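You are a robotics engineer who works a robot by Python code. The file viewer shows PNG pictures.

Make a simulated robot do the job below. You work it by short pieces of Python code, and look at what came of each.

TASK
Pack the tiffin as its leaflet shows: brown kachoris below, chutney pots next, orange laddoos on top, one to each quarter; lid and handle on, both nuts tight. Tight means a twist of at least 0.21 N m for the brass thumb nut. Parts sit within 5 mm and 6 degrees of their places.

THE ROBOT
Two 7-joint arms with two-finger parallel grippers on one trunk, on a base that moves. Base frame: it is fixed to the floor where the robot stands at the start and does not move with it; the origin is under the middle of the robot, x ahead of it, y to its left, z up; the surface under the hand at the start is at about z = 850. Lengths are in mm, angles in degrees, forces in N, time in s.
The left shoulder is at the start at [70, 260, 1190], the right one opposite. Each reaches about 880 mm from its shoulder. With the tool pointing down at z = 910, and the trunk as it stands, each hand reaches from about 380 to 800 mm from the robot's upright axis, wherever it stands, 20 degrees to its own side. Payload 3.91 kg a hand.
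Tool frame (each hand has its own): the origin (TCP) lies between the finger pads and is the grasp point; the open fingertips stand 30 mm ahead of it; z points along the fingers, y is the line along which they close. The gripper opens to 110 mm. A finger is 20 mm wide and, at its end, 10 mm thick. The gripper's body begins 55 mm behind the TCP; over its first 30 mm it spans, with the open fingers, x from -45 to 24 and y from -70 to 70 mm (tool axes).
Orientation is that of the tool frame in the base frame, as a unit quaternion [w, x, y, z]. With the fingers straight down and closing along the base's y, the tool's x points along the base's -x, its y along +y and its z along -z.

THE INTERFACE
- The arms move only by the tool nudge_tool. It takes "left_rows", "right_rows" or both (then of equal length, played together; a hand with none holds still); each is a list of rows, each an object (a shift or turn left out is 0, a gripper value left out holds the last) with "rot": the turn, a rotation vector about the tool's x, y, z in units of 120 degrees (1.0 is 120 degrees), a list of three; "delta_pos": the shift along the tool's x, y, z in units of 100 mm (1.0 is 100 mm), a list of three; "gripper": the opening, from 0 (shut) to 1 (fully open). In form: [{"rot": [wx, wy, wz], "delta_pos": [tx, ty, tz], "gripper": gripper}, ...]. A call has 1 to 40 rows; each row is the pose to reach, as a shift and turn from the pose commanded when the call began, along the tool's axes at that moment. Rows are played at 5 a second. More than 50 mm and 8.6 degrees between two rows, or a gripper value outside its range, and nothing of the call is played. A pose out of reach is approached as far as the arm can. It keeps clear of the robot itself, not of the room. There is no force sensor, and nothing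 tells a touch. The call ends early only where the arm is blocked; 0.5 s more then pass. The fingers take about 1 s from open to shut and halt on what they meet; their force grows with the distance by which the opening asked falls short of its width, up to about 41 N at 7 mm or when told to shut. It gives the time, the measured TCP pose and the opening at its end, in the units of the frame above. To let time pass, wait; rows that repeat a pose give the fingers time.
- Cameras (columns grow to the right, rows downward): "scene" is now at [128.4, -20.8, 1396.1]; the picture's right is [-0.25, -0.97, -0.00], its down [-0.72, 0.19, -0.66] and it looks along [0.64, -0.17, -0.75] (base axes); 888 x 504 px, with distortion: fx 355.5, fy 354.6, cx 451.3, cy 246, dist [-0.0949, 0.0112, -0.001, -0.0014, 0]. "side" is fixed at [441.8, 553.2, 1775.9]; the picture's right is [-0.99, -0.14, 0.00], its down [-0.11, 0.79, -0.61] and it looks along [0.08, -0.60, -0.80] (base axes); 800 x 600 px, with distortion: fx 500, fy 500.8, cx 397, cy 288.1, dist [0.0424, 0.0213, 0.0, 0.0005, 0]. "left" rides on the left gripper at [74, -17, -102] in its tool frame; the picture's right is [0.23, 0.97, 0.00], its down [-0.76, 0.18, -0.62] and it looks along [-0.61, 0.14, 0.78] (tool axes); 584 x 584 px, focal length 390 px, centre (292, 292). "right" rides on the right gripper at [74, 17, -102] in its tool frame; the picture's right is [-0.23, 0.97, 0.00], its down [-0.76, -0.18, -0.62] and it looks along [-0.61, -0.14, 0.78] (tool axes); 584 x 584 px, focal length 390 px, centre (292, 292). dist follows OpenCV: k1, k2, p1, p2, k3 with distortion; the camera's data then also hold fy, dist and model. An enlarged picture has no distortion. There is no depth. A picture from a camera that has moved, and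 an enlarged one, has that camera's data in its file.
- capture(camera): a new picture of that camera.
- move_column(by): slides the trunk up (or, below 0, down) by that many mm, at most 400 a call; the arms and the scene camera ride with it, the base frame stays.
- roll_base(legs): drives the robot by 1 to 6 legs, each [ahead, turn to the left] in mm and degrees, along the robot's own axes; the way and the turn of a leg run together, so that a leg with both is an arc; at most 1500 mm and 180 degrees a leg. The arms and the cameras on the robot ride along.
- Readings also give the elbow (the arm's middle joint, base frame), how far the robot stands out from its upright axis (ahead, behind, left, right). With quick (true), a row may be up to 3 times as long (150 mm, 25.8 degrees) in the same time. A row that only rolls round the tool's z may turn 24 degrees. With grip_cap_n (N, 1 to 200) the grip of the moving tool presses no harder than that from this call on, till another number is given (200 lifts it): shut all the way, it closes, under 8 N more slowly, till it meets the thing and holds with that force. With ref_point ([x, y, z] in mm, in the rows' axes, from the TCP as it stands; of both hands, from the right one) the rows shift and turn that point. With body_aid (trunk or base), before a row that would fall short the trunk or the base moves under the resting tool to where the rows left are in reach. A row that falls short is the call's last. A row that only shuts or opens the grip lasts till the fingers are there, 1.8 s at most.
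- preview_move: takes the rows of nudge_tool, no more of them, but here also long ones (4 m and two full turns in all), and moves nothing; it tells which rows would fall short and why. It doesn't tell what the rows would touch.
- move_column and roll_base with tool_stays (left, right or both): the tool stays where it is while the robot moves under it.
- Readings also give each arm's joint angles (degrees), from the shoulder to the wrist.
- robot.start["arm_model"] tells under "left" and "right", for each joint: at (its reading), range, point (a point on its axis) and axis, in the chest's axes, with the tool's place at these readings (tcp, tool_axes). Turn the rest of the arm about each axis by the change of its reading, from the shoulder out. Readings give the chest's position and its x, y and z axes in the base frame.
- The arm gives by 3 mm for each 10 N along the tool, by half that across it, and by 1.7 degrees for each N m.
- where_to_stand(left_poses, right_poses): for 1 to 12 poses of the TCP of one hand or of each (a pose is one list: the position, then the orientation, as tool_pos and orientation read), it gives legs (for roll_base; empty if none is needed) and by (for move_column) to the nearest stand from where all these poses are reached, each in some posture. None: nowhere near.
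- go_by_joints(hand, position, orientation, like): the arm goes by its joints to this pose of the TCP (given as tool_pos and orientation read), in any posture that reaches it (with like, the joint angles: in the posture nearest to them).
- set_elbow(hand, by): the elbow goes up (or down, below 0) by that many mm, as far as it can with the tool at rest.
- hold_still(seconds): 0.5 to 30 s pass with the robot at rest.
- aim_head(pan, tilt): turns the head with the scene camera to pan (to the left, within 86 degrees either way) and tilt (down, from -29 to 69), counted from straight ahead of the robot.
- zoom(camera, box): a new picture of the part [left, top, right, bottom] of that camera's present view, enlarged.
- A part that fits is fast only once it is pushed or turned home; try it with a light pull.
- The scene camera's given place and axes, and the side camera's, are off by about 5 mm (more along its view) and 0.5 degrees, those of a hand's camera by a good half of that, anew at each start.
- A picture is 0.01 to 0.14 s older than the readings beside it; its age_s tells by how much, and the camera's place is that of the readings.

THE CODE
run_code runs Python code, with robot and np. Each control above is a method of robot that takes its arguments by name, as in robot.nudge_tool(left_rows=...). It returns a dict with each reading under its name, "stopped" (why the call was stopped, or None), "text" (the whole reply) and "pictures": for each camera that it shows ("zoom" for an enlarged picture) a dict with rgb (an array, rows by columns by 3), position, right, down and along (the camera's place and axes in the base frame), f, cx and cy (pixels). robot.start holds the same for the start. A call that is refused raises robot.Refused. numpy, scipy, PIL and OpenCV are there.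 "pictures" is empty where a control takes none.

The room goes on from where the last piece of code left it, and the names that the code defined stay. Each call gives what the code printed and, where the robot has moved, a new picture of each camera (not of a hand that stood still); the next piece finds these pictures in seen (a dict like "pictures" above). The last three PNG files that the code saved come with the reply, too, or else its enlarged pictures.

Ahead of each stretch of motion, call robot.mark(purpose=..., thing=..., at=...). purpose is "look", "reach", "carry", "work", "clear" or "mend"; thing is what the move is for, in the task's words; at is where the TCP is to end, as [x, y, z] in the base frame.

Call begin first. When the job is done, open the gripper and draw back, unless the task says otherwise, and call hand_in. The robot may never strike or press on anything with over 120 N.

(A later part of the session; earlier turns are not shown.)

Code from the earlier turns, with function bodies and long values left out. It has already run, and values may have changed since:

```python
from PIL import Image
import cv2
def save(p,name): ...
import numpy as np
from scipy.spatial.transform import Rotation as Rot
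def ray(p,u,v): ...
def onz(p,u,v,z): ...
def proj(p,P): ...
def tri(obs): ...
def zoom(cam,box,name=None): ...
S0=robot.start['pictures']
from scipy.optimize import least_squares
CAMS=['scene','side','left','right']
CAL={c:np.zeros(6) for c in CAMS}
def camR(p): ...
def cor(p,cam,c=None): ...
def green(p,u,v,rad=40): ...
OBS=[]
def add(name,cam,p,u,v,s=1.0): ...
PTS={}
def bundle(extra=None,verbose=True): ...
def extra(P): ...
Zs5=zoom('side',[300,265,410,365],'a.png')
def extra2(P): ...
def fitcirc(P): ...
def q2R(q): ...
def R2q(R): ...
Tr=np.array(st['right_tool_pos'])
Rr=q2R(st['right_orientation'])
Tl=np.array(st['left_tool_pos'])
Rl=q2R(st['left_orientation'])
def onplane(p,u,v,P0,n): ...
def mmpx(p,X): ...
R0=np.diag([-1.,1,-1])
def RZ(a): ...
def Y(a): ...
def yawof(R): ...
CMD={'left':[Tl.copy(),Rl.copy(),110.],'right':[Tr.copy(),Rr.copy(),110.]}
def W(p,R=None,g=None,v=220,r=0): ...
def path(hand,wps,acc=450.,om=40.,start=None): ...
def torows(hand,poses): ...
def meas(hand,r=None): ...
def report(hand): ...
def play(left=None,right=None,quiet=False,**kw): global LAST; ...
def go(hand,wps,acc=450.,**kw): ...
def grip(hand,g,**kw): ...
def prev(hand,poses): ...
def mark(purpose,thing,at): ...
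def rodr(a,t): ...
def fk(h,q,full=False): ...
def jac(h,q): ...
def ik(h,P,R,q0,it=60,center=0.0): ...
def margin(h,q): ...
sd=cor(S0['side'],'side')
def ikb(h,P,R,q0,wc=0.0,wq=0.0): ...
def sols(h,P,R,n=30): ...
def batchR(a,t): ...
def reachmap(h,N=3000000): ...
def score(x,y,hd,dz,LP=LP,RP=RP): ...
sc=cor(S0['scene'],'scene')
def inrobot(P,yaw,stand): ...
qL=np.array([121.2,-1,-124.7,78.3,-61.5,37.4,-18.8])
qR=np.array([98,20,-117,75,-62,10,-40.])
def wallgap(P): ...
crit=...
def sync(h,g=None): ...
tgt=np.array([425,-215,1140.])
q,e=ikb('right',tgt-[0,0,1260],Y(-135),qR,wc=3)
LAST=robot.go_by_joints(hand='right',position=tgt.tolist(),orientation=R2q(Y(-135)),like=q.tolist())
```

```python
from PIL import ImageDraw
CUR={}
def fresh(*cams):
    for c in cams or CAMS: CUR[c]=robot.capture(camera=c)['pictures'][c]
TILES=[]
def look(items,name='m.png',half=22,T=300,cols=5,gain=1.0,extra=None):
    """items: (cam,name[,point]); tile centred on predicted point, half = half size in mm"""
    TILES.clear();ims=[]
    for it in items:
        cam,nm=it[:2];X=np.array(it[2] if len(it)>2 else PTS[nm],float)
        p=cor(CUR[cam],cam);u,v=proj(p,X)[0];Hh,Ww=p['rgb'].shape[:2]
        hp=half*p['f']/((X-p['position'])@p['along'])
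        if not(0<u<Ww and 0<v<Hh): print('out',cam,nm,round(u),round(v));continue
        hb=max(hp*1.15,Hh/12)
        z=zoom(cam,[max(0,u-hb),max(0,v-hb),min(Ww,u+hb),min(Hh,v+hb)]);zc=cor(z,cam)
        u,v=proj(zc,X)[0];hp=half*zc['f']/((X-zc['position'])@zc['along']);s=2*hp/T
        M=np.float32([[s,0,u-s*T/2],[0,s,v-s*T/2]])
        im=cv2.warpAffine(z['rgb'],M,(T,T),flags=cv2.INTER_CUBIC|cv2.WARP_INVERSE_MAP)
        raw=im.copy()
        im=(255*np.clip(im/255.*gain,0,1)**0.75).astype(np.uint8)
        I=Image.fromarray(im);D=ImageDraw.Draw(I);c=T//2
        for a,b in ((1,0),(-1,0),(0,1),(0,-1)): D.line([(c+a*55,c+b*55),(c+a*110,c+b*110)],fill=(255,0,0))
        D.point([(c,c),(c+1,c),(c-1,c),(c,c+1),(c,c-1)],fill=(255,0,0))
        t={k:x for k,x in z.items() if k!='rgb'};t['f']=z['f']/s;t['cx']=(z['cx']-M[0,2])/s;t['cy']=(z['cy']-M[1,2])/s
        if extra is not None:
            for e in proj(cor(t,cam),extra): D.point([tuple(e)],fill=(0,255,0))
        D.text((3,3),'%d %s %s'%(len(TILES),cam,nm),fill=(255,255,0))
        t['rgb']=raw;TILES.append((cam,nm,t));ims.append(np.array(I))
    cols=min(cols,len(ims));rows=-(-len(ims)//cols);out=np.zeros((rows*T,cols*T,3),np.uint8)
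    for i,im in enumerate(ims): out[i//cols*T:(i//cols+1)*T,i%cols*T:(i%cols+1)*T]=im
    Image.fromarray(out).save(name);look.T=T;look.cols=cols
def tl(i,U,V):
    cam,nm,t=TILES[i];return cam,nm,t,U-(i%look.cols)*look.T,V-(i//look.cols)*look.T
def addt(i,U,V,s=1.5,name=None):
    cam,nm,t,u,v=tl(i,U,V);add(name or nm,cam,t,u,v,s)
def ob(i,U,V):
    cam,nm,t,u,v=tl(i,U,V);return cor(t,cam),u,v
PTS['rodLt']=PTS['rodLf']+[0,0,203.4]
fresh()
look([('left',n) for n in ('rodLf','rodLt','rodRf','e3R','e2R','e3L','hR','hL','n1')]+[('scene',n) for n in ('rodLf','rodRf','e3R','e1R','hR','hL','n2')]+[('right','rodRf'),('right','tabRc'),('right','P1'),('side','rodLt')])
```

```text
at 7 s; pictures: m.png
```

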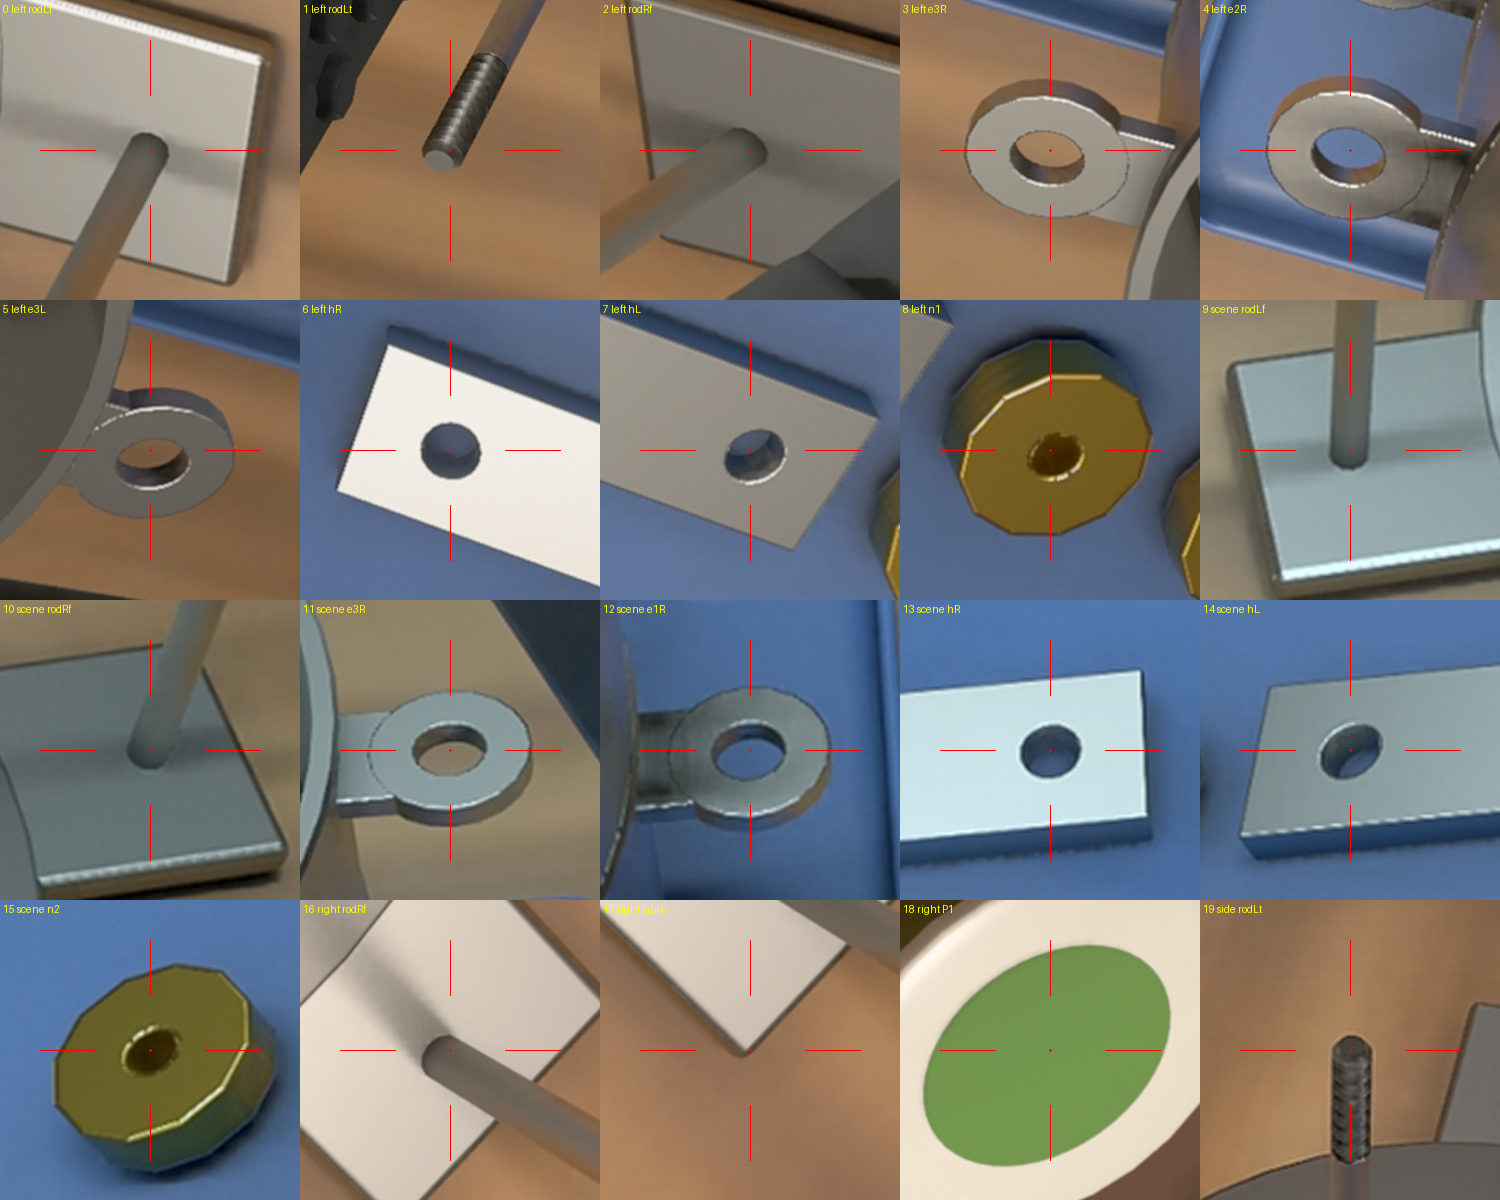

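```python
for i,U,V in [(0,148,151),(1,439,160),(2,746,149),(3,1047,157),(4,1348,156),(5,153,463),(6,451,451),(7,755,456),(8,1055,455),(9,1349,453),(10,148,751),(11,450,750),(12,749,749),(13,1051,750),(14,1351,750),(15,152,1051),(16,442,1056),(17,746,1051),(18,1047,1055),(19,1351,1048)]: addt(i,U,V)
def extra3(P): return extra2(P)+list((P['rodLt']-P['rodLf'])[:2]/.5)+[(P['rodLt'][2]-P['rodRt'][2])/.3]
bundle(extra3)
mark('reach','tiffin tier',[608,50,1090])
LAST=robot.roll_base(legs=[[0,-65],[188,0],[0,52]]);print(LAST['text'])
```

```text
scene [-3.52, -1.93, -8.6, -0.03, -0.29, -0.4]
side [0.2, -0.16, -3.43, -0.04, 0.16, 0.02]
left [-0.97, -0.58, 3.34, -0.02, -0.15, 0.01]
right [0.34, -0.99, -1.19, 0.13, 0.04, -0.1]
P1 [ 482.6 -443.2  887. ] [('si', 0.1), ('sc', 0.1), ('ri', 0.3), ('ri', 0.2)]
P2 [ 486.2 -539.2  887. ] [('si', 0.2), ('sc', 0.1), ('ri', 0.1)]
P3 [ 657.5 -561.9  887. ] [('si', 0.0), ('sc', 0.1), ('ri', 0.0)]
P4 [ 617.6 -724.3  887. ] [('si', 0.0), ('sc', 0.1), ('ri', 0.1)]
e1L [606.6 151.7 899.3] [('si', 0.0)]
e1R [578.1 -47.3 899.3] [('le', 0.9), ('sc', 0.4), ('sc', 0.2)]
e2L [606.6 151.7 952.7] [('si', 0.1)]
e2R [578.1 -47.3 952.7] [('le', 0.9), ('sc', 0.1), ('le', 0.2)]
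e3L [ 606.6  151.8 1006.1] [('si', 0.1), ('le', 0.2)]
e3R [ 578.1  -47.3 1006. ] [('si', 0.1), ('le', 0.1), ('sc', 0.3)]
hL [482.1 182.8 859.2] [('si', 0.1), ('sc', 0.2), ('le', 0.3), ('le', 0.3), ('sc', 0.1)]
hR [453.8 -16.3 859.1] [('si', 0.3), ('sc', 0.2), ('le', 0.3), ('le', 0.1), ('sc', 0.1)]
knob [624.2 279.1 873.5] [('si', 0.0), ('sc', 0.5), ('le', 2.5)]
n1 [486.3 218.8 865.5] [('si', 0.0), ('sc', 0.1), ('le', 0.0)]
n2 [492.6 257.5 865.5] [('si', 0.1), ('sc', 0.4), ('sc', 0.2)]
rodLf [ 527.8 -146.5  854.9] [('si', 0.1), ('sc', 0.1), ('le', 0.3), ('le', 0.1), ('sc', 0.3)]
rodLt [ 528.  -146.8 1059.6] [('le', 0.5), ('si', 0.2)]
rodRf [ 512.4 -346.9  855. ] [('si', 0.2), ('sc', 1.2), ('ri', 0.6), ('le', 0.1), ('sc', 0.1), ('ri', 0.3)]
rodRt [ 512.3 -346.7 1059.5] [('si', 0.1), ('sc', 0.6)]
tabLc [ 508.7 -130.9  855. ] [('si', 0.9), ('sc', 0.8), ('le', 0.1)]
tabLd [ 547.1 -133.5  854.9] [('si', 0.5), ('sc', 0.1), ('le', 0.4)]
tabRc [ 492.5 -359.   854.9] [('si', 1.1), ('sc', 0.5), ('ri', 0.4), ('ri', 0.2)]
time_s: 13.5
left_tool_pos: [382.1, -265.1, 1261.0]
left_orientation: [0.001, 0.119, 0.993, 0.0]
left_gripper_width: 109.9
left_joint angles: [137.6, 0.7, -85.7, 113.5, -70.3, 44.5, -147.1]
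left_elbow: [448.9, -19.1, 1541.1]
right_tool_pos: [442.6, -479.9, 1139.9]
right_orientation: [-0.001, 0.963, 0.271, 0.002]
right_gripper_width: 109.9
right_joint angles: [132.5, 30.7, -119.0, 127.1, -63.9, 25.3, -42.1]
right_elbow: [300.7, -665.1, 1478.4]
trunk travel left (down, up): [-770.0, 170.0]
robot x, y, heading: [82.3, -163.9, -13.6]
stands out: [514.0, 284.0, 323.0, 508.0]
chest position: [80.2, -169.7, 1260.1]
chest axes: [[0.9716, -0.2367, 0.0001], [0.2367, 0.9716, 0.0008], [-0.0002, -0.0008, 1.0]]
head pan, tilt: [-14.7, 48.3]
at 13 s; pictures: scene, right, left, side
```

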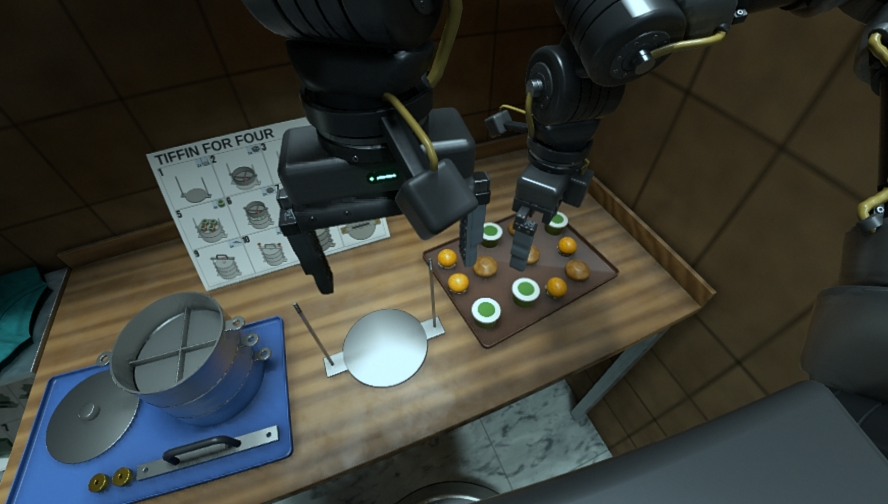

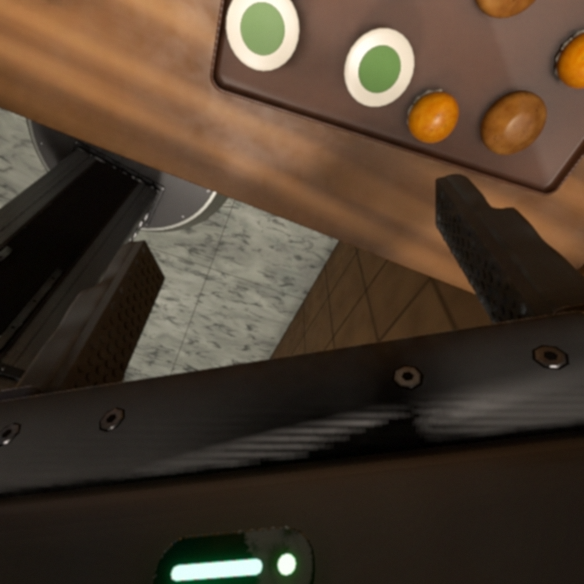

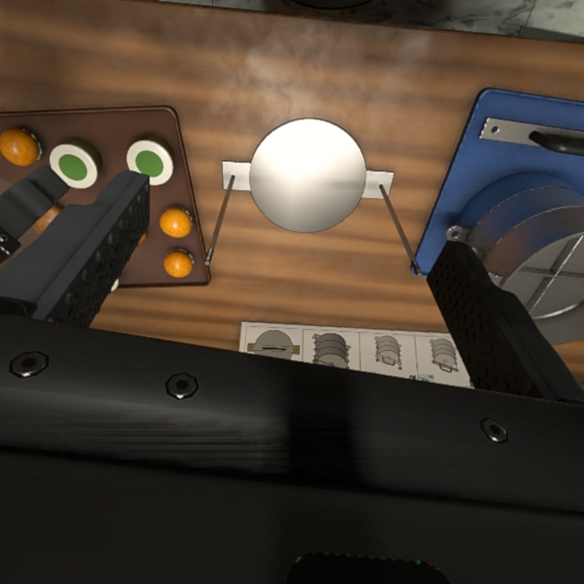

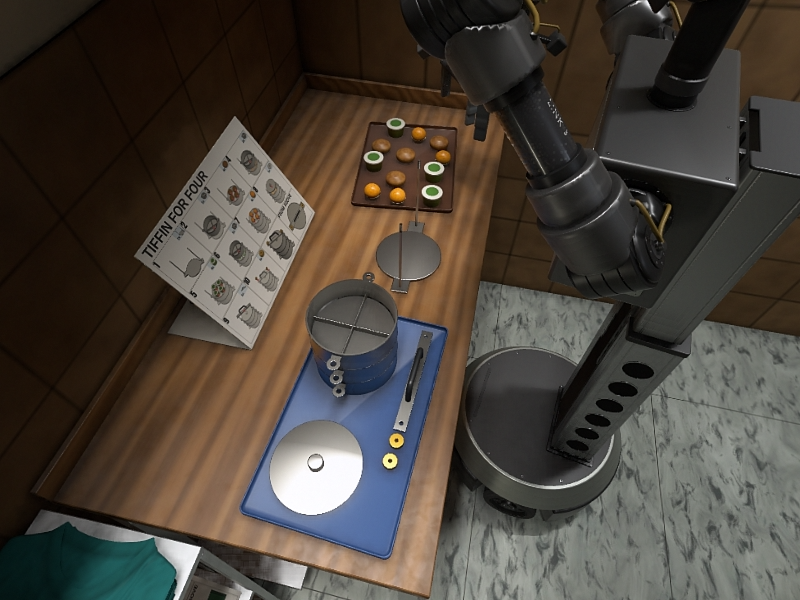

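```python
fresh()
look([('left',n) for n in ('rodLf','rodLt','rodRf','rodRt','e1R','hR','P1')]+[('scene',n) for n in ('rodLf','rodLt','rodRf','rodRt','e3R','e3L','hR','hL','n2','knob','P1')]+[('right','P1'),('right','P2')])
```

```text
at 13 s; pictures: m.png
```

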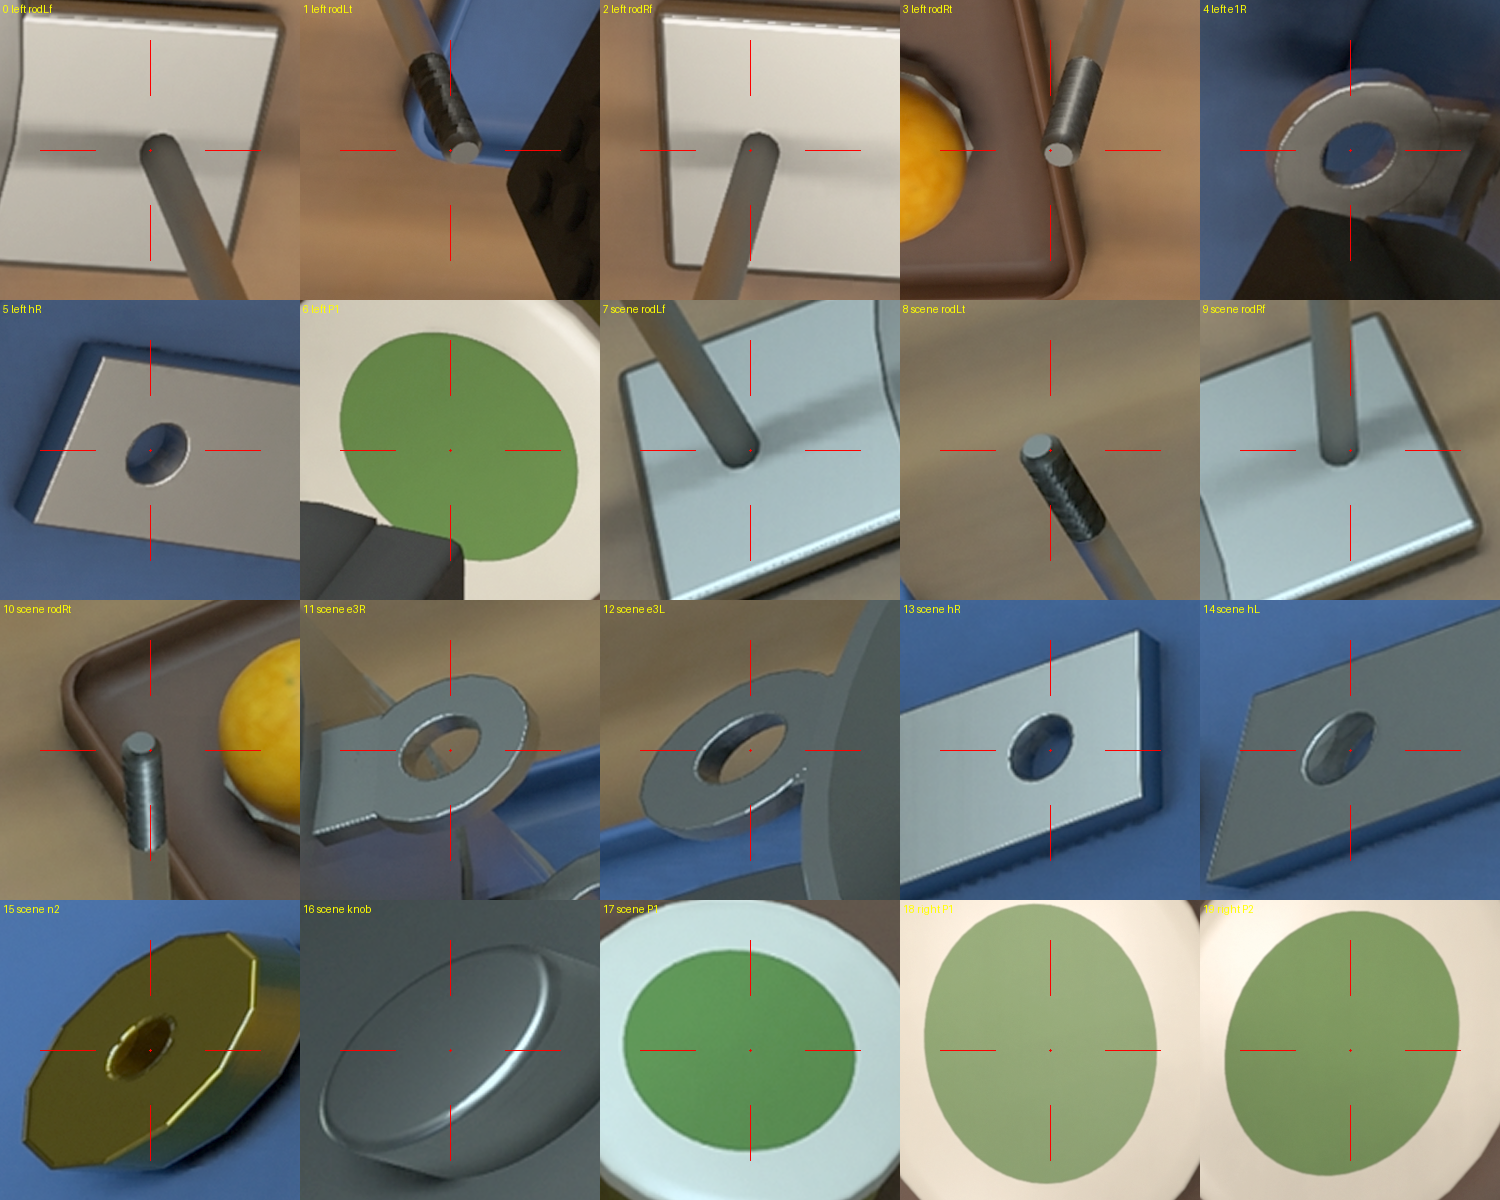

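```python
for o in OBS:
    if o[1]!='side': o[2]['old']=True
for i,U,V in [(0,160,153),(1,464,153),(2,759,151),(3,1058,155),(4,1359,153),(5,158,454),(6,459,446),(7,740,449),(8,1038,445),(9,1338,448),(10,140,742),(11,440,747),(12,741,748),(13,1041,747),(14,1338,748),(15,141,1048),(17,740,1050),(18,1041,1043),(19,1342,1043)]: addt(i,U,V)
OBS[:]=[o for o in OBS if not(o[0]=='knob' and o[1]=='left') and not (o[0]=='rodRt' and o[2].get('old')) and not o[0].startswith('tab')]
OLD=np.zeros(3)
def bundle(extra=None,verbose=True):
    global OLD
    names=sorted(set(o[0] for o in OBS))
    X0=[PTS[n] for n in names]
    x0=np.concatenate([CAL[c] for c in CAMS]+X0+[OLD])
    sig={'scene':[3,3,5,.35,.35,.35],'side':[3,3,5,.35,.35,.35],'left':[1.8,1.8,3,.2,.2,.2],'right':[1.8,1.8,3,.2,.2,.2]}
    pre=[]
    for n,c,p,u,v,s in OBS:
        pre.append((names.index(n),CAMS.index(c),camR(p),np.array(p['position'],float),(u-p['cx'])/p['f'],(v-p['cy'])/p['f'],s/p['f'],bool(p.get('old'))))
    ni,ci,RR,PP,xx,yy,ss,old=[np.array(a) for a in zip(*pre)]
    def f(x,det=False):
        C=x[:24].reshape(4,6);Pn=x[24:-3].reshape(-1,3);X=Pn[ni].copy()
        X[old]=X[old]@RZ(x[-1]).T+[x[-3],x[-2],0]
        Xc=np.einsum('nji,nj->ni',RR,X-PP)-C[ci,:3]
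        Rc=Rot.from_rotvec(np.radians(C[:,3:])).as_matrix()[ci]
        Xc=np.einsum('nji,nj->ni',Rc,Xc)
        e=np.stack([Xc[:,0]-xx*Xc[:,2],Xc[:,1]-yy*Xc[:,2]],1)
        if det: return e
        r=list((e/np.hypot(ss*Xc[:,2],.35)[:,None]).ravel())
        for i,c in enumerate(CAMS): r+=list(C[i]/sig[c])
        r+=list(x[-3:]/[3,3,.2])
        if extra: r+=list(extra(dict(zip(names,Pn))))
        return np.array(r)
    s=least_squares(f,x0,loss='soft_l1',f_scale=2)
    for i,c in enumerate(CAMS): CAL[c]=s.x[6*i:6*i+6]
    for i,n in enumerate(names): PTS[n]=s.x[24+3*i:27+3*i]
    OLD=s.x[-3:]
    if verbose:
        for c in CAMS: print(c,np.round(CAL[c],2).tolist())
        print('old',np.round(OLD,2).tolist())
        E=np.linalg.norm(f(s.x,True),axis=1)
        for i,n in enumerate(names): print(n,PTS[n],' '.join('%s%.1f'%(CAMS[c][:2],e) for c,e in zip(ci[ni==i],E[ni==i])))
def extra4(P):
    P=dict(P)
    for k in ('tabRc','tabLc','tabLd'): P[k]=P['rodLf']
    return extra3(P)
bundle(extra4)
TC=(PTS['e3L']+PTS['e3R'])/2; d=PTS['e3L']-PTS['e3R']; TY=np.degrees(np.arctan2(-d[0],d[1]))
BC=(PTS['rodLf']+PTS['rodRf'])/2; d=PTS['rodLf']-PTS['rodRf']; BY=np.degrees(np.arctan2(-d[0],d[1]))
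print(TC,TY,BC,BY,np.linalg.norm(d))
sync('left');sync('right')
def chestik(h,P,R,q0=None):
    C=np.array(LAST['chest axes']).T;c=np.array(LAST['chest position'])
    q,e=ikb(h,C.T@(np.array(P,float)-c),C.T@R,(qL if h=='left' else qR) if q0 is None else q0,wc=3);return q,round(e,1),round(margin(h,q).min())
print(np.array(LAST['chest axes'])*100)
```

```text
scene [-2.86, -0.64, -8.2, 0.06, -0.32, -0.4]
side [-0.09, -0.71, -3.94, -0.09, 0.16, 0.02]
left [-1.55, 0.18, 4.19, 0.08, -0.12, -0.02]
right [0.66, -1.1, -0.73, 0.13, 0.04, -0.12]
old [-0.55, -1.11, 0.02]
P1 [ 482.9 -442.1  887.2] si0.1 sc0.1 ri0.2 ri0.3 le0.7 sc0.2 ri0.1
P2 [ 486.5 -537.9  887.2] si0.0 sc0.1 ri0.1 ri0.1
P3 [ 657.8 -560.8  887.2] si0.1 sc0.1 ri0.1
P4 [ 617.9 -723.   887.2] si0.0 sc0.1 ri0.2
e1L [607.  152.2 899.4] si0.0
e1R [578.4 -46.6 899.4] le0.8 sc0.3 sc0.2 le0.0
e2L [606.9 152.2 952.8] si0.0
e2R [578.3 -46.5 952.7] le0.8 sc0.1 le0.3
e3L [ 606.8  152.2 1006.2] si0.1 le0.1 sc0.2
e3R [ 578.4  -46.6 1006.2] si0.3 le0.1 sc0.4 sc0.1
hL [482.5 183.2 859.2] si0.2 sc0.1 le0.3 le0.3 sc0.1 sc0.2
hR [454.3 -15.7 859.2] si0.0 sc0.3 le0.2 le0.1 sc0.1 le0.1 sc0.2
knob [624.5 279.8 874.1] si0.0 sc0.0
n1 [486.7 219.2 865.3] si0.1 sc0.2 le0.1
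n2 [493.  257.9 865.3] si0.1 sc0.4 sc0.1 sc0.1
rodLf [ 528.1 -145.6  855.3] si0.1 sc0.2 le0.4 le0.2 sc0.3 le0.1 sc0.1
rodLt [ 528.2 -145.7 1060.4] le0.2 si0.2 le0.2 sc0.2
rodRf [ 512.8 -345.8  855.4] si0.2 sc1.0 ri0.5 le0.3 sc0.1 ri0.3 le0.3 sc0.4
rodRt [ 512.9 -345.8 1060.4] si0.4 le0.0 sc0.2
[ 592.6   52.8 1006.2] -8.150609102430597 [ 520.4 -245.7  855.4] -4.364035269277796 200.78392685379941
[[ 97.2 -23.7   0. ]
 [ 23.7  97.2   0.1]
 [ -0.   -0.1 100. ]]
at 13 s; pictures: none, as the robot has not moved
```

```python
OFF=16.
G=TC+RZ(TY)@[-OFF,0,0]
tgt=np.r_[G[:2],1085.];q,e,m=chestik('left',tgt,Y(TY+180));print(q,e,m)
mark('reach','first tier',np.r_[G[:2],998])
LAST=robot.go_by_joints(hand='left',position=tgt.tolist(),orientation=R2q(Y(TY+180)),like=q.tolist());print(LAST['text'])
CMD['left']=[tgt,Y(TY+180),110.];report('left')
```

```text
[ 129.9   46.9 -129.   126.1  -68.3   16.5  -11.3] 0.0 16
time_s: 16.5
left_tool_pos: [576.9, 55.2, 1084.9]
left_orientation: [0.002, 0.997, -0.071, 0.0]
left_gripper_width: 109.9
left_joint angles: [128.3, 48.0, -125.9, 126.2, -70.6, 16.3, -11.3]
left_elbow: [490.5, 271.2, 1415.3]
right_tool_pos: [442.9, -477.8, 1138.5]
right_orientation: [-0.001, 0.963, 0.271, 0.002]
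right_gripper_width: 109.9
right_joint angles: [132.5, 30.7, -119.0, 127.1, -63.9, 25.4, -42.1]
right_elbow: [300.5, -668.1, 1478.2]
trunk travel left (down, up): [-770.0, 170.0]
robot x, y, heading: [82.3, -163.9, -13.6]
stands out: [528.0, 284.0, 603.0, 506.0]
chest position: [80.4, -168.5, 1260.0]
chest axes: [[0.9714, -0.2374, -0.0002], [0.2374, 0.9714, -0.0001], [0.0002, 0.0001, 1.0]]
head pan, tilt: [-14.7, 48.3]
left t 16.5 at [ 576.9   55.2 1084.9] err [ 0.1  0.1 -0.1] rot err [-0.23, 0.02, 0.0] yaw 171.9 w 109.9 J [ 128.3   48.  -125.9  126.2  -70.6   16.3  -11.3] stop None
at 17 s; pictures: scene, left, side
```

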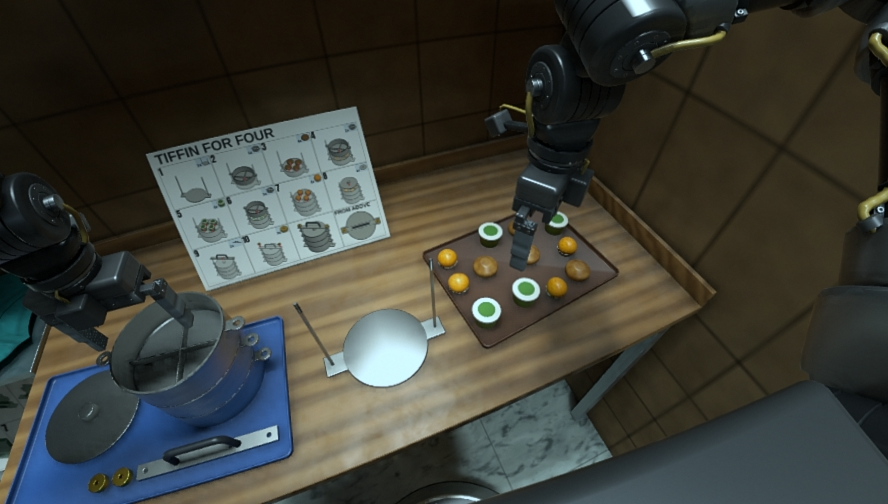

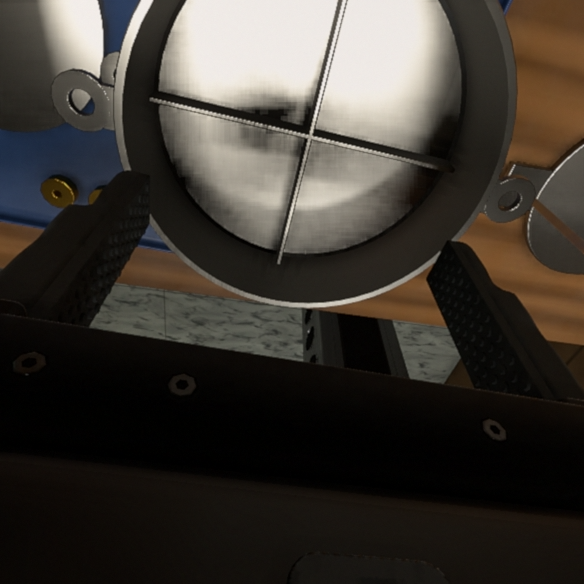

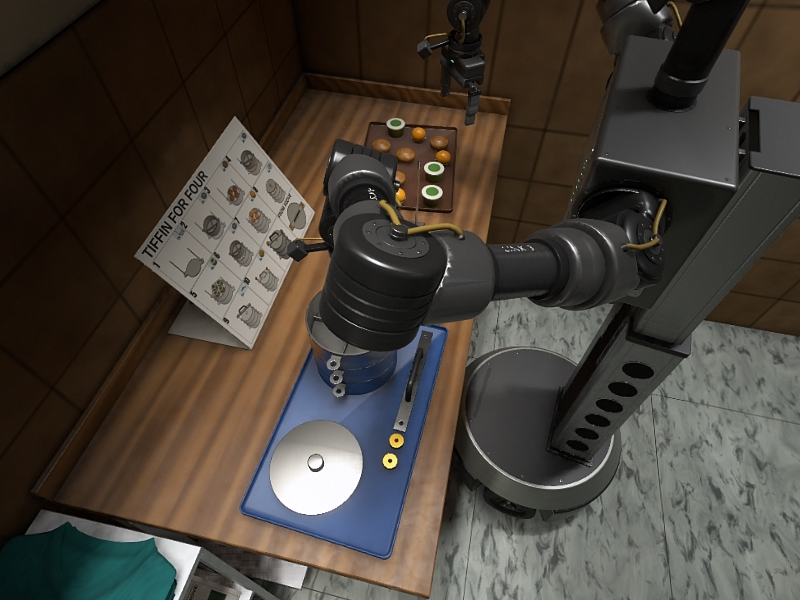

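```python
fresh('left','scene','side')
PTS['x3']=np.r_[TC[:2],977]
dn=TC+RZ(TY)@[-81,0,0];dl=TC+RZ(TY)@[0,81,0];df=TC+RZ(TY)@[81,0,0]
look([('left','e3L'),('left','e3R'),('left','x3'),('left','n2'),('left','dn',np.r_[dn[:2],977]),('left','dl',np.r_[dl[:2],977]),('scene','x3'),('scene','df',np.r_[df[:2],977]),('scene','dl',np.r_[dl[:2],977]),('scene','rodLt')],gain=1.3)
```

```text
at 17 s; pictures: m.png
```

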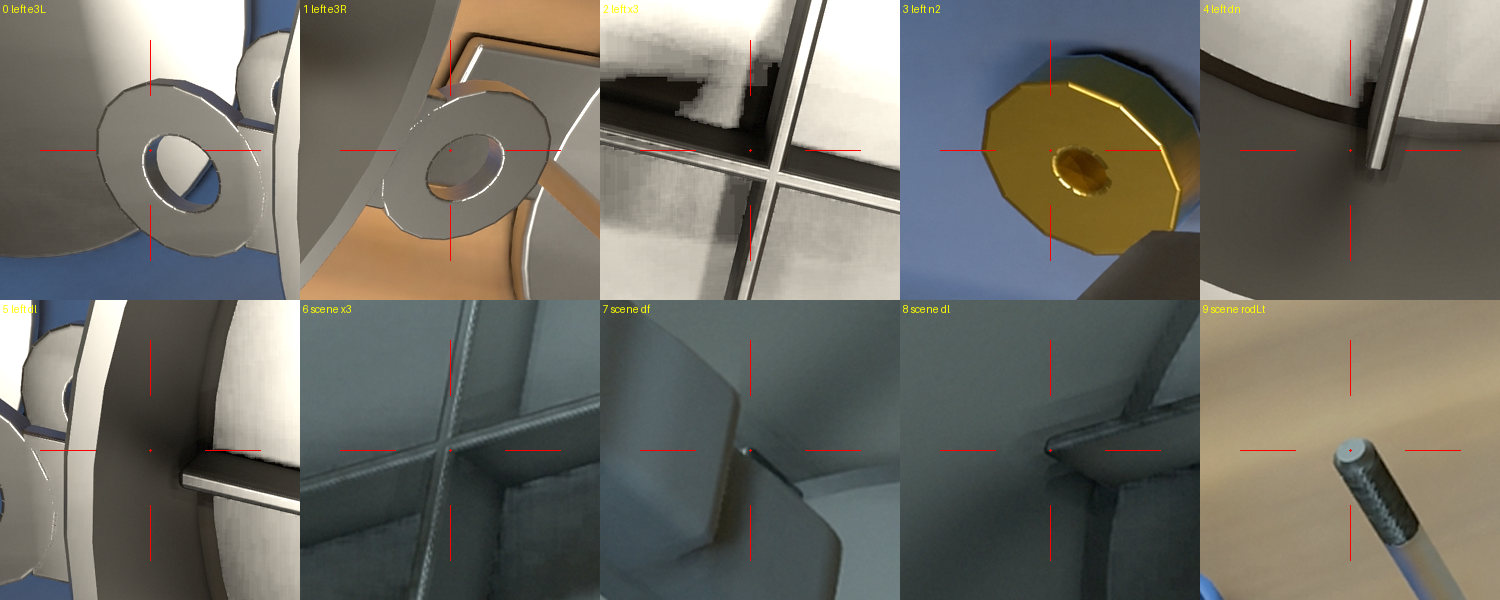

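```python
for i,U,V in [(0,181.5,173),(1,465,167.5),(2,772,176),(3,1081,169),(6,447,445),(9,1350,449)]: addt(i,U,V)
add('x3','side',Zs5,389,366,1.5)
PTS['dl3']=np.r_[dl[:2],977];addt(5,183,480,2,'dl3');addt(8,1048,445,3,'dl3')
def extra5(P): return extra4(P)+list((P['x3']-(P['e3L']+P['e3R'])/2)[:2]/.3)+[(P['x3'][2]-P['dl3'][2])/.3]
bundle(extra5)
c,u,v=ob(6,503,486);print('floor', [onz(c,u,v,z)-PTS['x3'] for z in (962,964,966)])
```

```text
scene [-1.38, -0.88, -7.12, 0.05, -0.38, -0.54]
side [2.62, -2.3, -0.52, -0.08, 0.12, -0.12]
left [-3.1, -0.17, 4.15, 0.12, -0.05, -0.14]
right [0.89, -0.44, -0.18, 0.13, 0.12, -0.2]
old [0.23, -0.29, 0.02]
P1 [ 482.2 -442.7  888.5] si0.1 sc0.2 ri0.2 ri0.2 le0.7 sc0.2 ri0.2
P2 [ 486.  -538.2  888.5] si0.1 sc0.2 ri0.1 ri0.1
P3 [ 656.7 -560.6  888.5] si0.1 sc0.1 ri0.1
P4 [ 617.3 -722.3  888.5] si0.0 sc0.1 ri0.2
dl3 [601.1 129.8 979. ] le0.2 sc0.4
e1L [604.5 149.8 900.3] si0.0
e1R [576.4 -48.3 900.3] le0.8 sc0.3 sc0.3 le0.1
e2L [604.4 149.9 953.4] si0.0
e2R [576.5 -48.3 953.4] le0.8 sc0.1 le0.4
e3L [ 604.3  149.8 1006.6] si0.2 le0.2 sc0.2 le0.3
e3R [ 576.6  -48.3 1006.6] si0.4 le0.2 sc0.4 sc0.1 le0.3
hL [480.2 180.4 860.3] si0.2 sc0.2 le0.3 le0.3 sc0.1 sc0.1
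hR [452.6 -17.8 860.3] si0.0 sc0.4 le0.2 le0.1 sc0.1 le0.2 sc0.3
knob [621.6 277.  874.7] si0.1 sc0.1
n1 [484.4 216.4 866.1] si0.1 sc0.2 le0.2
n2 [490.6 255.  866.1] si0.2 sc0.4 sc0.1 sc0.1 le0.1
rodLf [ 526.4 -147.2  856.7] si0.2 sc0.3 le0.4 le0.2 sc0.3 le0.1 sc0.1
rodLt [ 526.6 -147.2 1061.1] le0.3 si0.3 le0.2 sc0.1 sc0.1
rodRf [ 511.7 -346.8  856.8] si0.2 sc0.9 ri0.6 le0.2 sc0.1 ri0.3 le0.4 sc0.4
rodRt [ 511.9 -346.6 1061.1] si0.3 le0.0 sc0.2
x3 [590.3  50.7 978.9] le0.2 sc0.3 si0.4
floor [array([  2.3,   1.4, -16.9]), array([  0.8,   0.4, -14.9]), array([ -0.8,  -0.7, -12.9])]
at 17 s; pictures: none, as the robot has not moved
```

```python
def frames():
    global TC,TY,BC,BY
    TC=(PTS['e3L']+PTS['e3R'])/2; d=PTS['e3L']-PTS['e3R']; TY=np.degrees(np.arctan2(-d[0],d[1]))
    BC=(PTS['rodLt']+PTS['rodRt'])/2; d=PTS['rodLt']-PTS['rodRt']; BY=np.degrees(np.arctan2(-d[0],d[1]));print(TC,TY,BC,BY)
frames()
G=TC+RZ(TY)@[-OFF,0,0];B=BC+RZ(BY)@[-OFF,0,0]
P=path('left',[W(np.r_[G[:2],1030],Y(TY+180),26,v=90,r=10),W(np.r_[G[:2],998],g=22,v=60)])
prev('left',P+[(np.r_[G[:2],1115],Y(TY+180),0),(np.r_[B[:2],1115],Y(BY+180),0),(np.r_[B[:2],893],Y(BY+180),0)])
mark('reach','first tier',np.r_[G[:2],998])
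play(left=P)
grip('left',0)
```

```text
[ 590.4   50.8 1006.6] -7.9692449804922205 [ 519.2 -246.9 1061.1] -4.237271555815327
every row is in reach
left t 18.6 at [575.1  51.5 997.2] err [ 0.5 -1.5 -0.8] rot err [0.02, 0.23, -0.06] yaw 172.0 w 22.1 J [ 114.2   47.8 -126.1  125.   -66.6    3.5  -11.5] stop None
left t 19.2 at [574.3  53.3 998.7] err [-0.3  0.3  0.7] rot err [0.01, 0.11, -0.06] yaw 172.0 w 2.4 J [ 114.2   47.9 -126.1  125.2  -66.6    3.4  -11.4] stop None
at 19 s; pictures: scene, left, side
```

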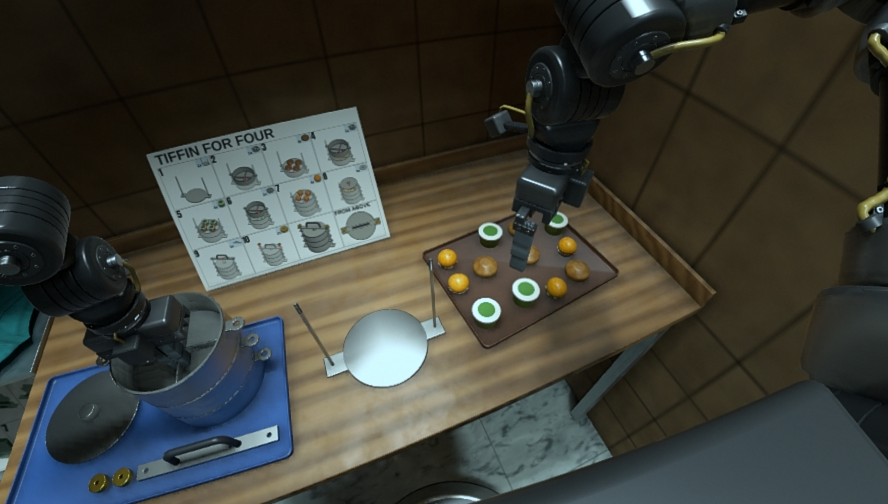

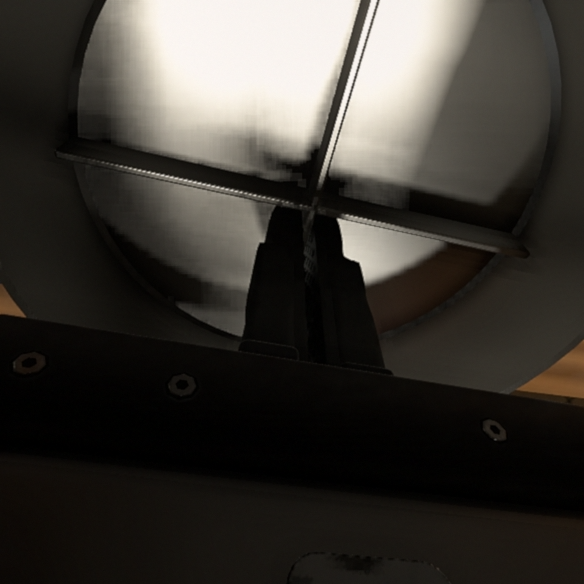

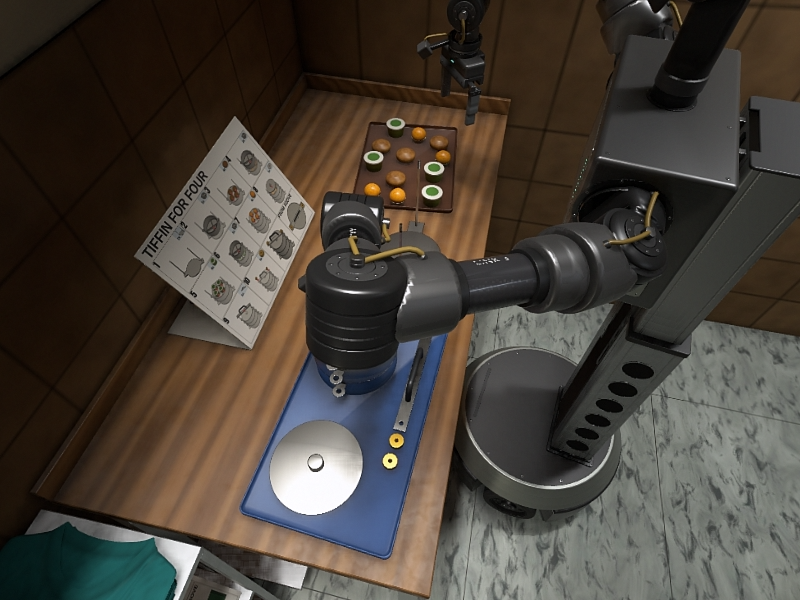

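```python
def carry_tier(zs,Bt,yaw):
    p=CMD['left'][0]
    return path('left',[W(np.r_[p[:2],zs],CMD['left'][1],v=70),W(np.r_[p[:2]+[-6,-15],1122],v=180,r=50),W(np.r_[Bt[:2],1122],Y(yaw),v=200,r=18),W(np.r_[Bt[:2],1066],v=90)],acc=350)
mark('carry','first tier',np.r_[B[:2],893])
play(left=carry_tier(1020,B,BY+180))
```

```text
left t 23.2 at [ 503.8 -247.  1064.1] err [ 0.5 -1.3 -1.9] rot err [0.11, -0.23, -0.0] yaw 175.8 w 2.6 J [ 116.2    2.7 -109.6  111.5  -63.7   17.8   27.9] stop None
at 23 s; pictures: scene, left, side
```

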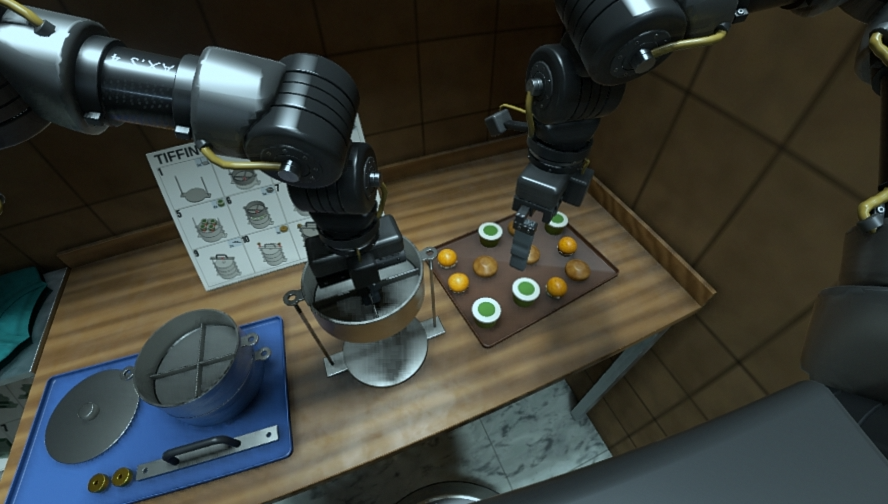

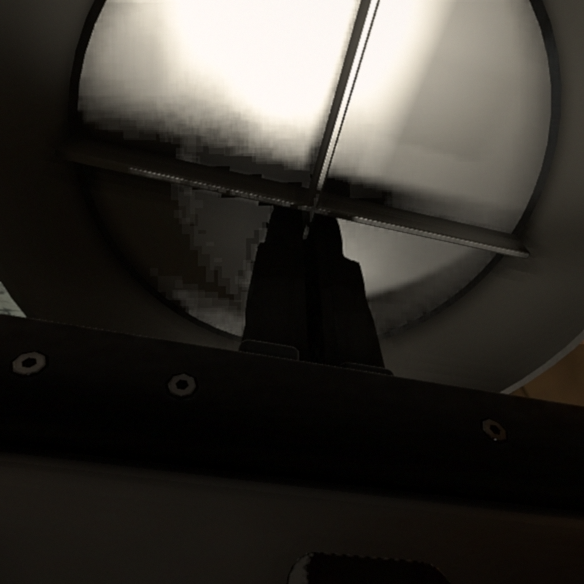

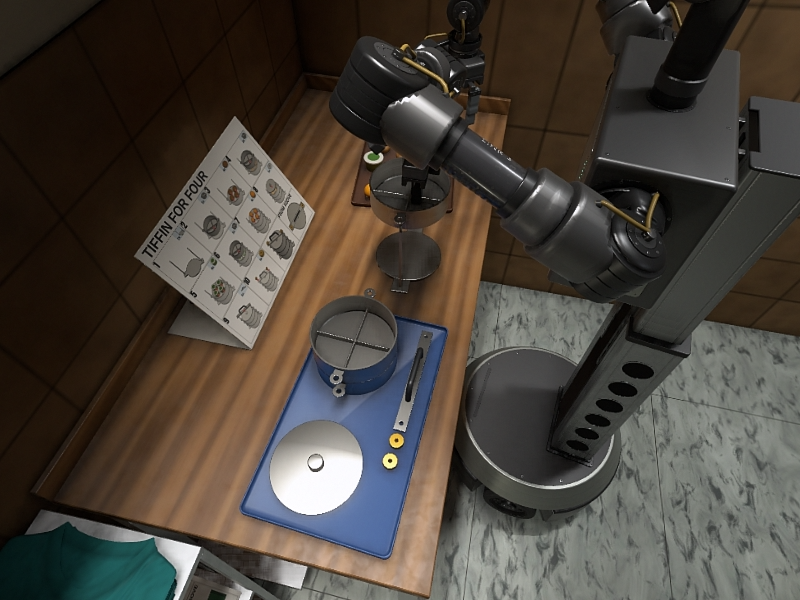

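```python
def fresh(*cams):
    global LAST
    for c in cams or CAMS:
        LAST=robot.capture(camera=c);CUR[c]=LAST['pictures'][c]
fresh('left','scene','side');report('left')
def earcheck(zear):
    a=np.r_[PTS['rodLt'][:2],zear];b=np.r_[PTS['rodRt'][:2],zear]
    look([('scene','earL',a),('scene','earR',b),('side','earL',a),('side','earR',b),('scene','rodLf'),('scene','rodRf')],gain=1.3,T=400,cols=4,extra=[PTS['rodLt'],PTS['rodRt']])
earcheck(meas('left')[0][2]+8.6)
```

```text
Traceback (most recent call last):
  File "code29", line 6, in <module>
    fresh('left','scene','side');report('left')
                                 ~~~~~~^^^^^^^^
  File "code12", line 46, in report
    p,R=meas(hand);e=np.degrees(Rot.from_matrix(R@CMD[hand][1].T).as_rotvec())
        ~~~~^^^^^^
  File "code12", line 44, in meas
    r=r or LAST; return np.array(r[hand+'_tool_pos']),q2R(r[hand+'_orientation'])
                                 ~^^^^^^^^^^^^^^^^^^
KeyError: 'left_tool_pos'
at 23 s; pictures: none, as the robot has not moved
```

```python
print(LAST.keys(),LAST['text'])
def fresh(*cams):
    for c in cams or CAMS: CUR[c]=robot.capture(camera=c)['pictures'][c]
def handpose(cam):
    # tool pose recovered from the hand camera's given place
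    p=CUR[cam];Rc=camR(p);p0=S0[cam];T0,Rt0=(Tl,Rl) if cam=='left' else (Tr,Rr)
    Rtc=Rt0.T@camR(p0);t=Rt0.T@(p0['position']-T0);R=Rc@Rtc.T
    return p['position']-R@t,R
p,R=handpose('left');print(p,p-CMD['left'][0],yawof(R))
def earcheck(zear):
    a=np.r_[PTS['rodLt'][:2],zear];b=np.r_[PTS['rodRt'][:2],zear]
    look([('scene','earL',a),('scene','earR',b),('side','earL',a),('side','earR',b),('scene','rodLf'),('scene','rodRf')],gain=1.3,T=400,cols=4,extra=[PTS['rodLt'],PTS['rodRt']])
earcheck(p[2]+8.6)
```

```text
dict_keys(['stopped', 'text', 'taken', 'pictures']) taken
[ 505.7 -244.6 1064.7] [ 2.4  1.1 -1.3] 175.73982892808172
at 23 s; pictures: m.png
```

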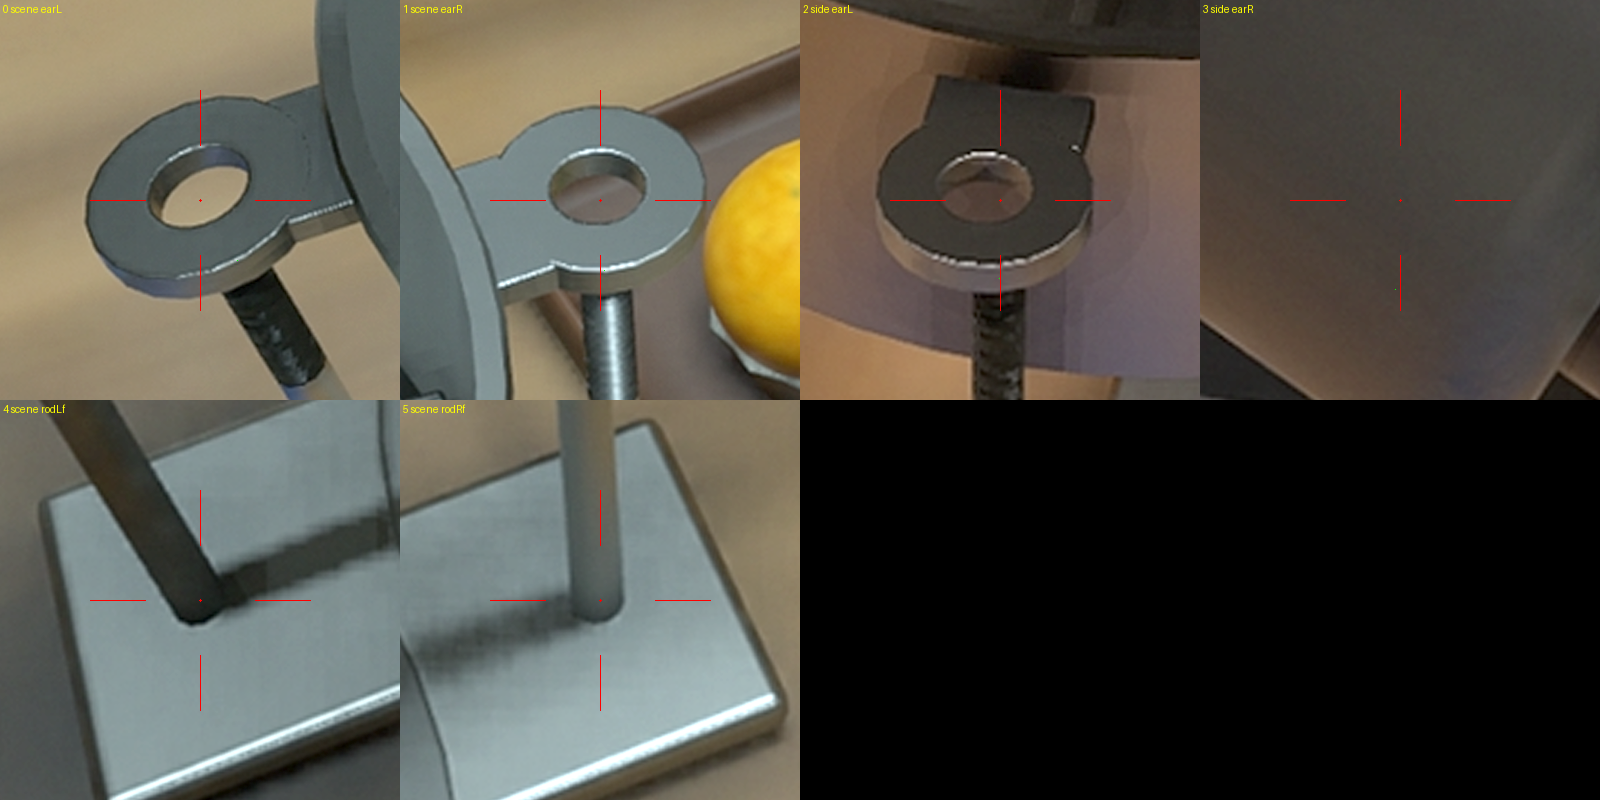

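```python
X,e=tri([ob(0,198.5,186),ob(2,984,186)]);print(X,e,X-PTS['rodLt'])
XR=onz(*ob(1,598,186),X[2]);print(XR,XR-PTS['rodRt'],np.linalg.norm(X-XR))
for c,T0,Rt0 in (('left',Tl,Rl),('right',Tr,Rr)): print(c,np.round(Rt0.T@(S0[c]['position']-T0),2).tolist(),np.round(R0.T@(S0[c]['position']-T0),2).tolist())
print(np.round(CUR['left']['position'],2).tolist(),np.round(seen['left']['position'],2).tolist(),np.round(CUR['scene']['position'],2).tolist(),np.round(seen['scene']['position'],2).tolist())
```

```text
[ 528.2 -147.7 1074.3] [0.4, 0.4] [ 1.6 -0.5 13.2]
[ 513.  -347.  1074.3] [ 1.1 -0.4 13.2] 199.79967545821248
left [72.93, -15.15, -101.5] [72.9, -15.3, -101.5]
right [73.17, 17.35, -102.35] [73.0, 17.2, -102.5]
[579.3, -234.9, 1166.4] [579.3, -234.9, 1166.4] [200.4, -219.1, 1465.2] [200.4, -219.1, 1465.2]
at 23 s; pictures: none, as the robot has not moved
```

```python
def handpose(cam,p=None):
    p=p or CUR[cam];Rc=camR(p);Rtc=(Rl if cam=='left' else Rr).T@camR(S0[cam]);R=Rc@Rtc.T
    return p['position']-R@[74,-17 if cam=='left' else 17,-102],R
B1=CMD['left'][0][:2]+[-1.35,0.45]
mark('carry','first tier',np.r_[B1,893.5])
go('left',[W(np.r_[B1,1063],v=20,r=1),W(np.r_[B1,1044],v=30),W(np.r_[B1,905],v=90),W(np.r_[B1,893.5],v=25)])
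fresh('left','scene','side');p,R=handpose('left');print(p,p-CMD['left'][0])
earcheck(903)
```

```text
left t 26.5 at [ 502.4 -245.8  895.8] err [ 0.5 -0.5  2.3] rot err [0.11, -0.0, -0.12] yaw 175.6 w 2.6 J [  96.4   -2.2 -122.3  103.4  -57.1   -0.9   22.9] stop None
[ 502.  -243.8  896.3] [0.  1.5 2.8]
at 26 s; pictures: scene, left, side, m.png
```

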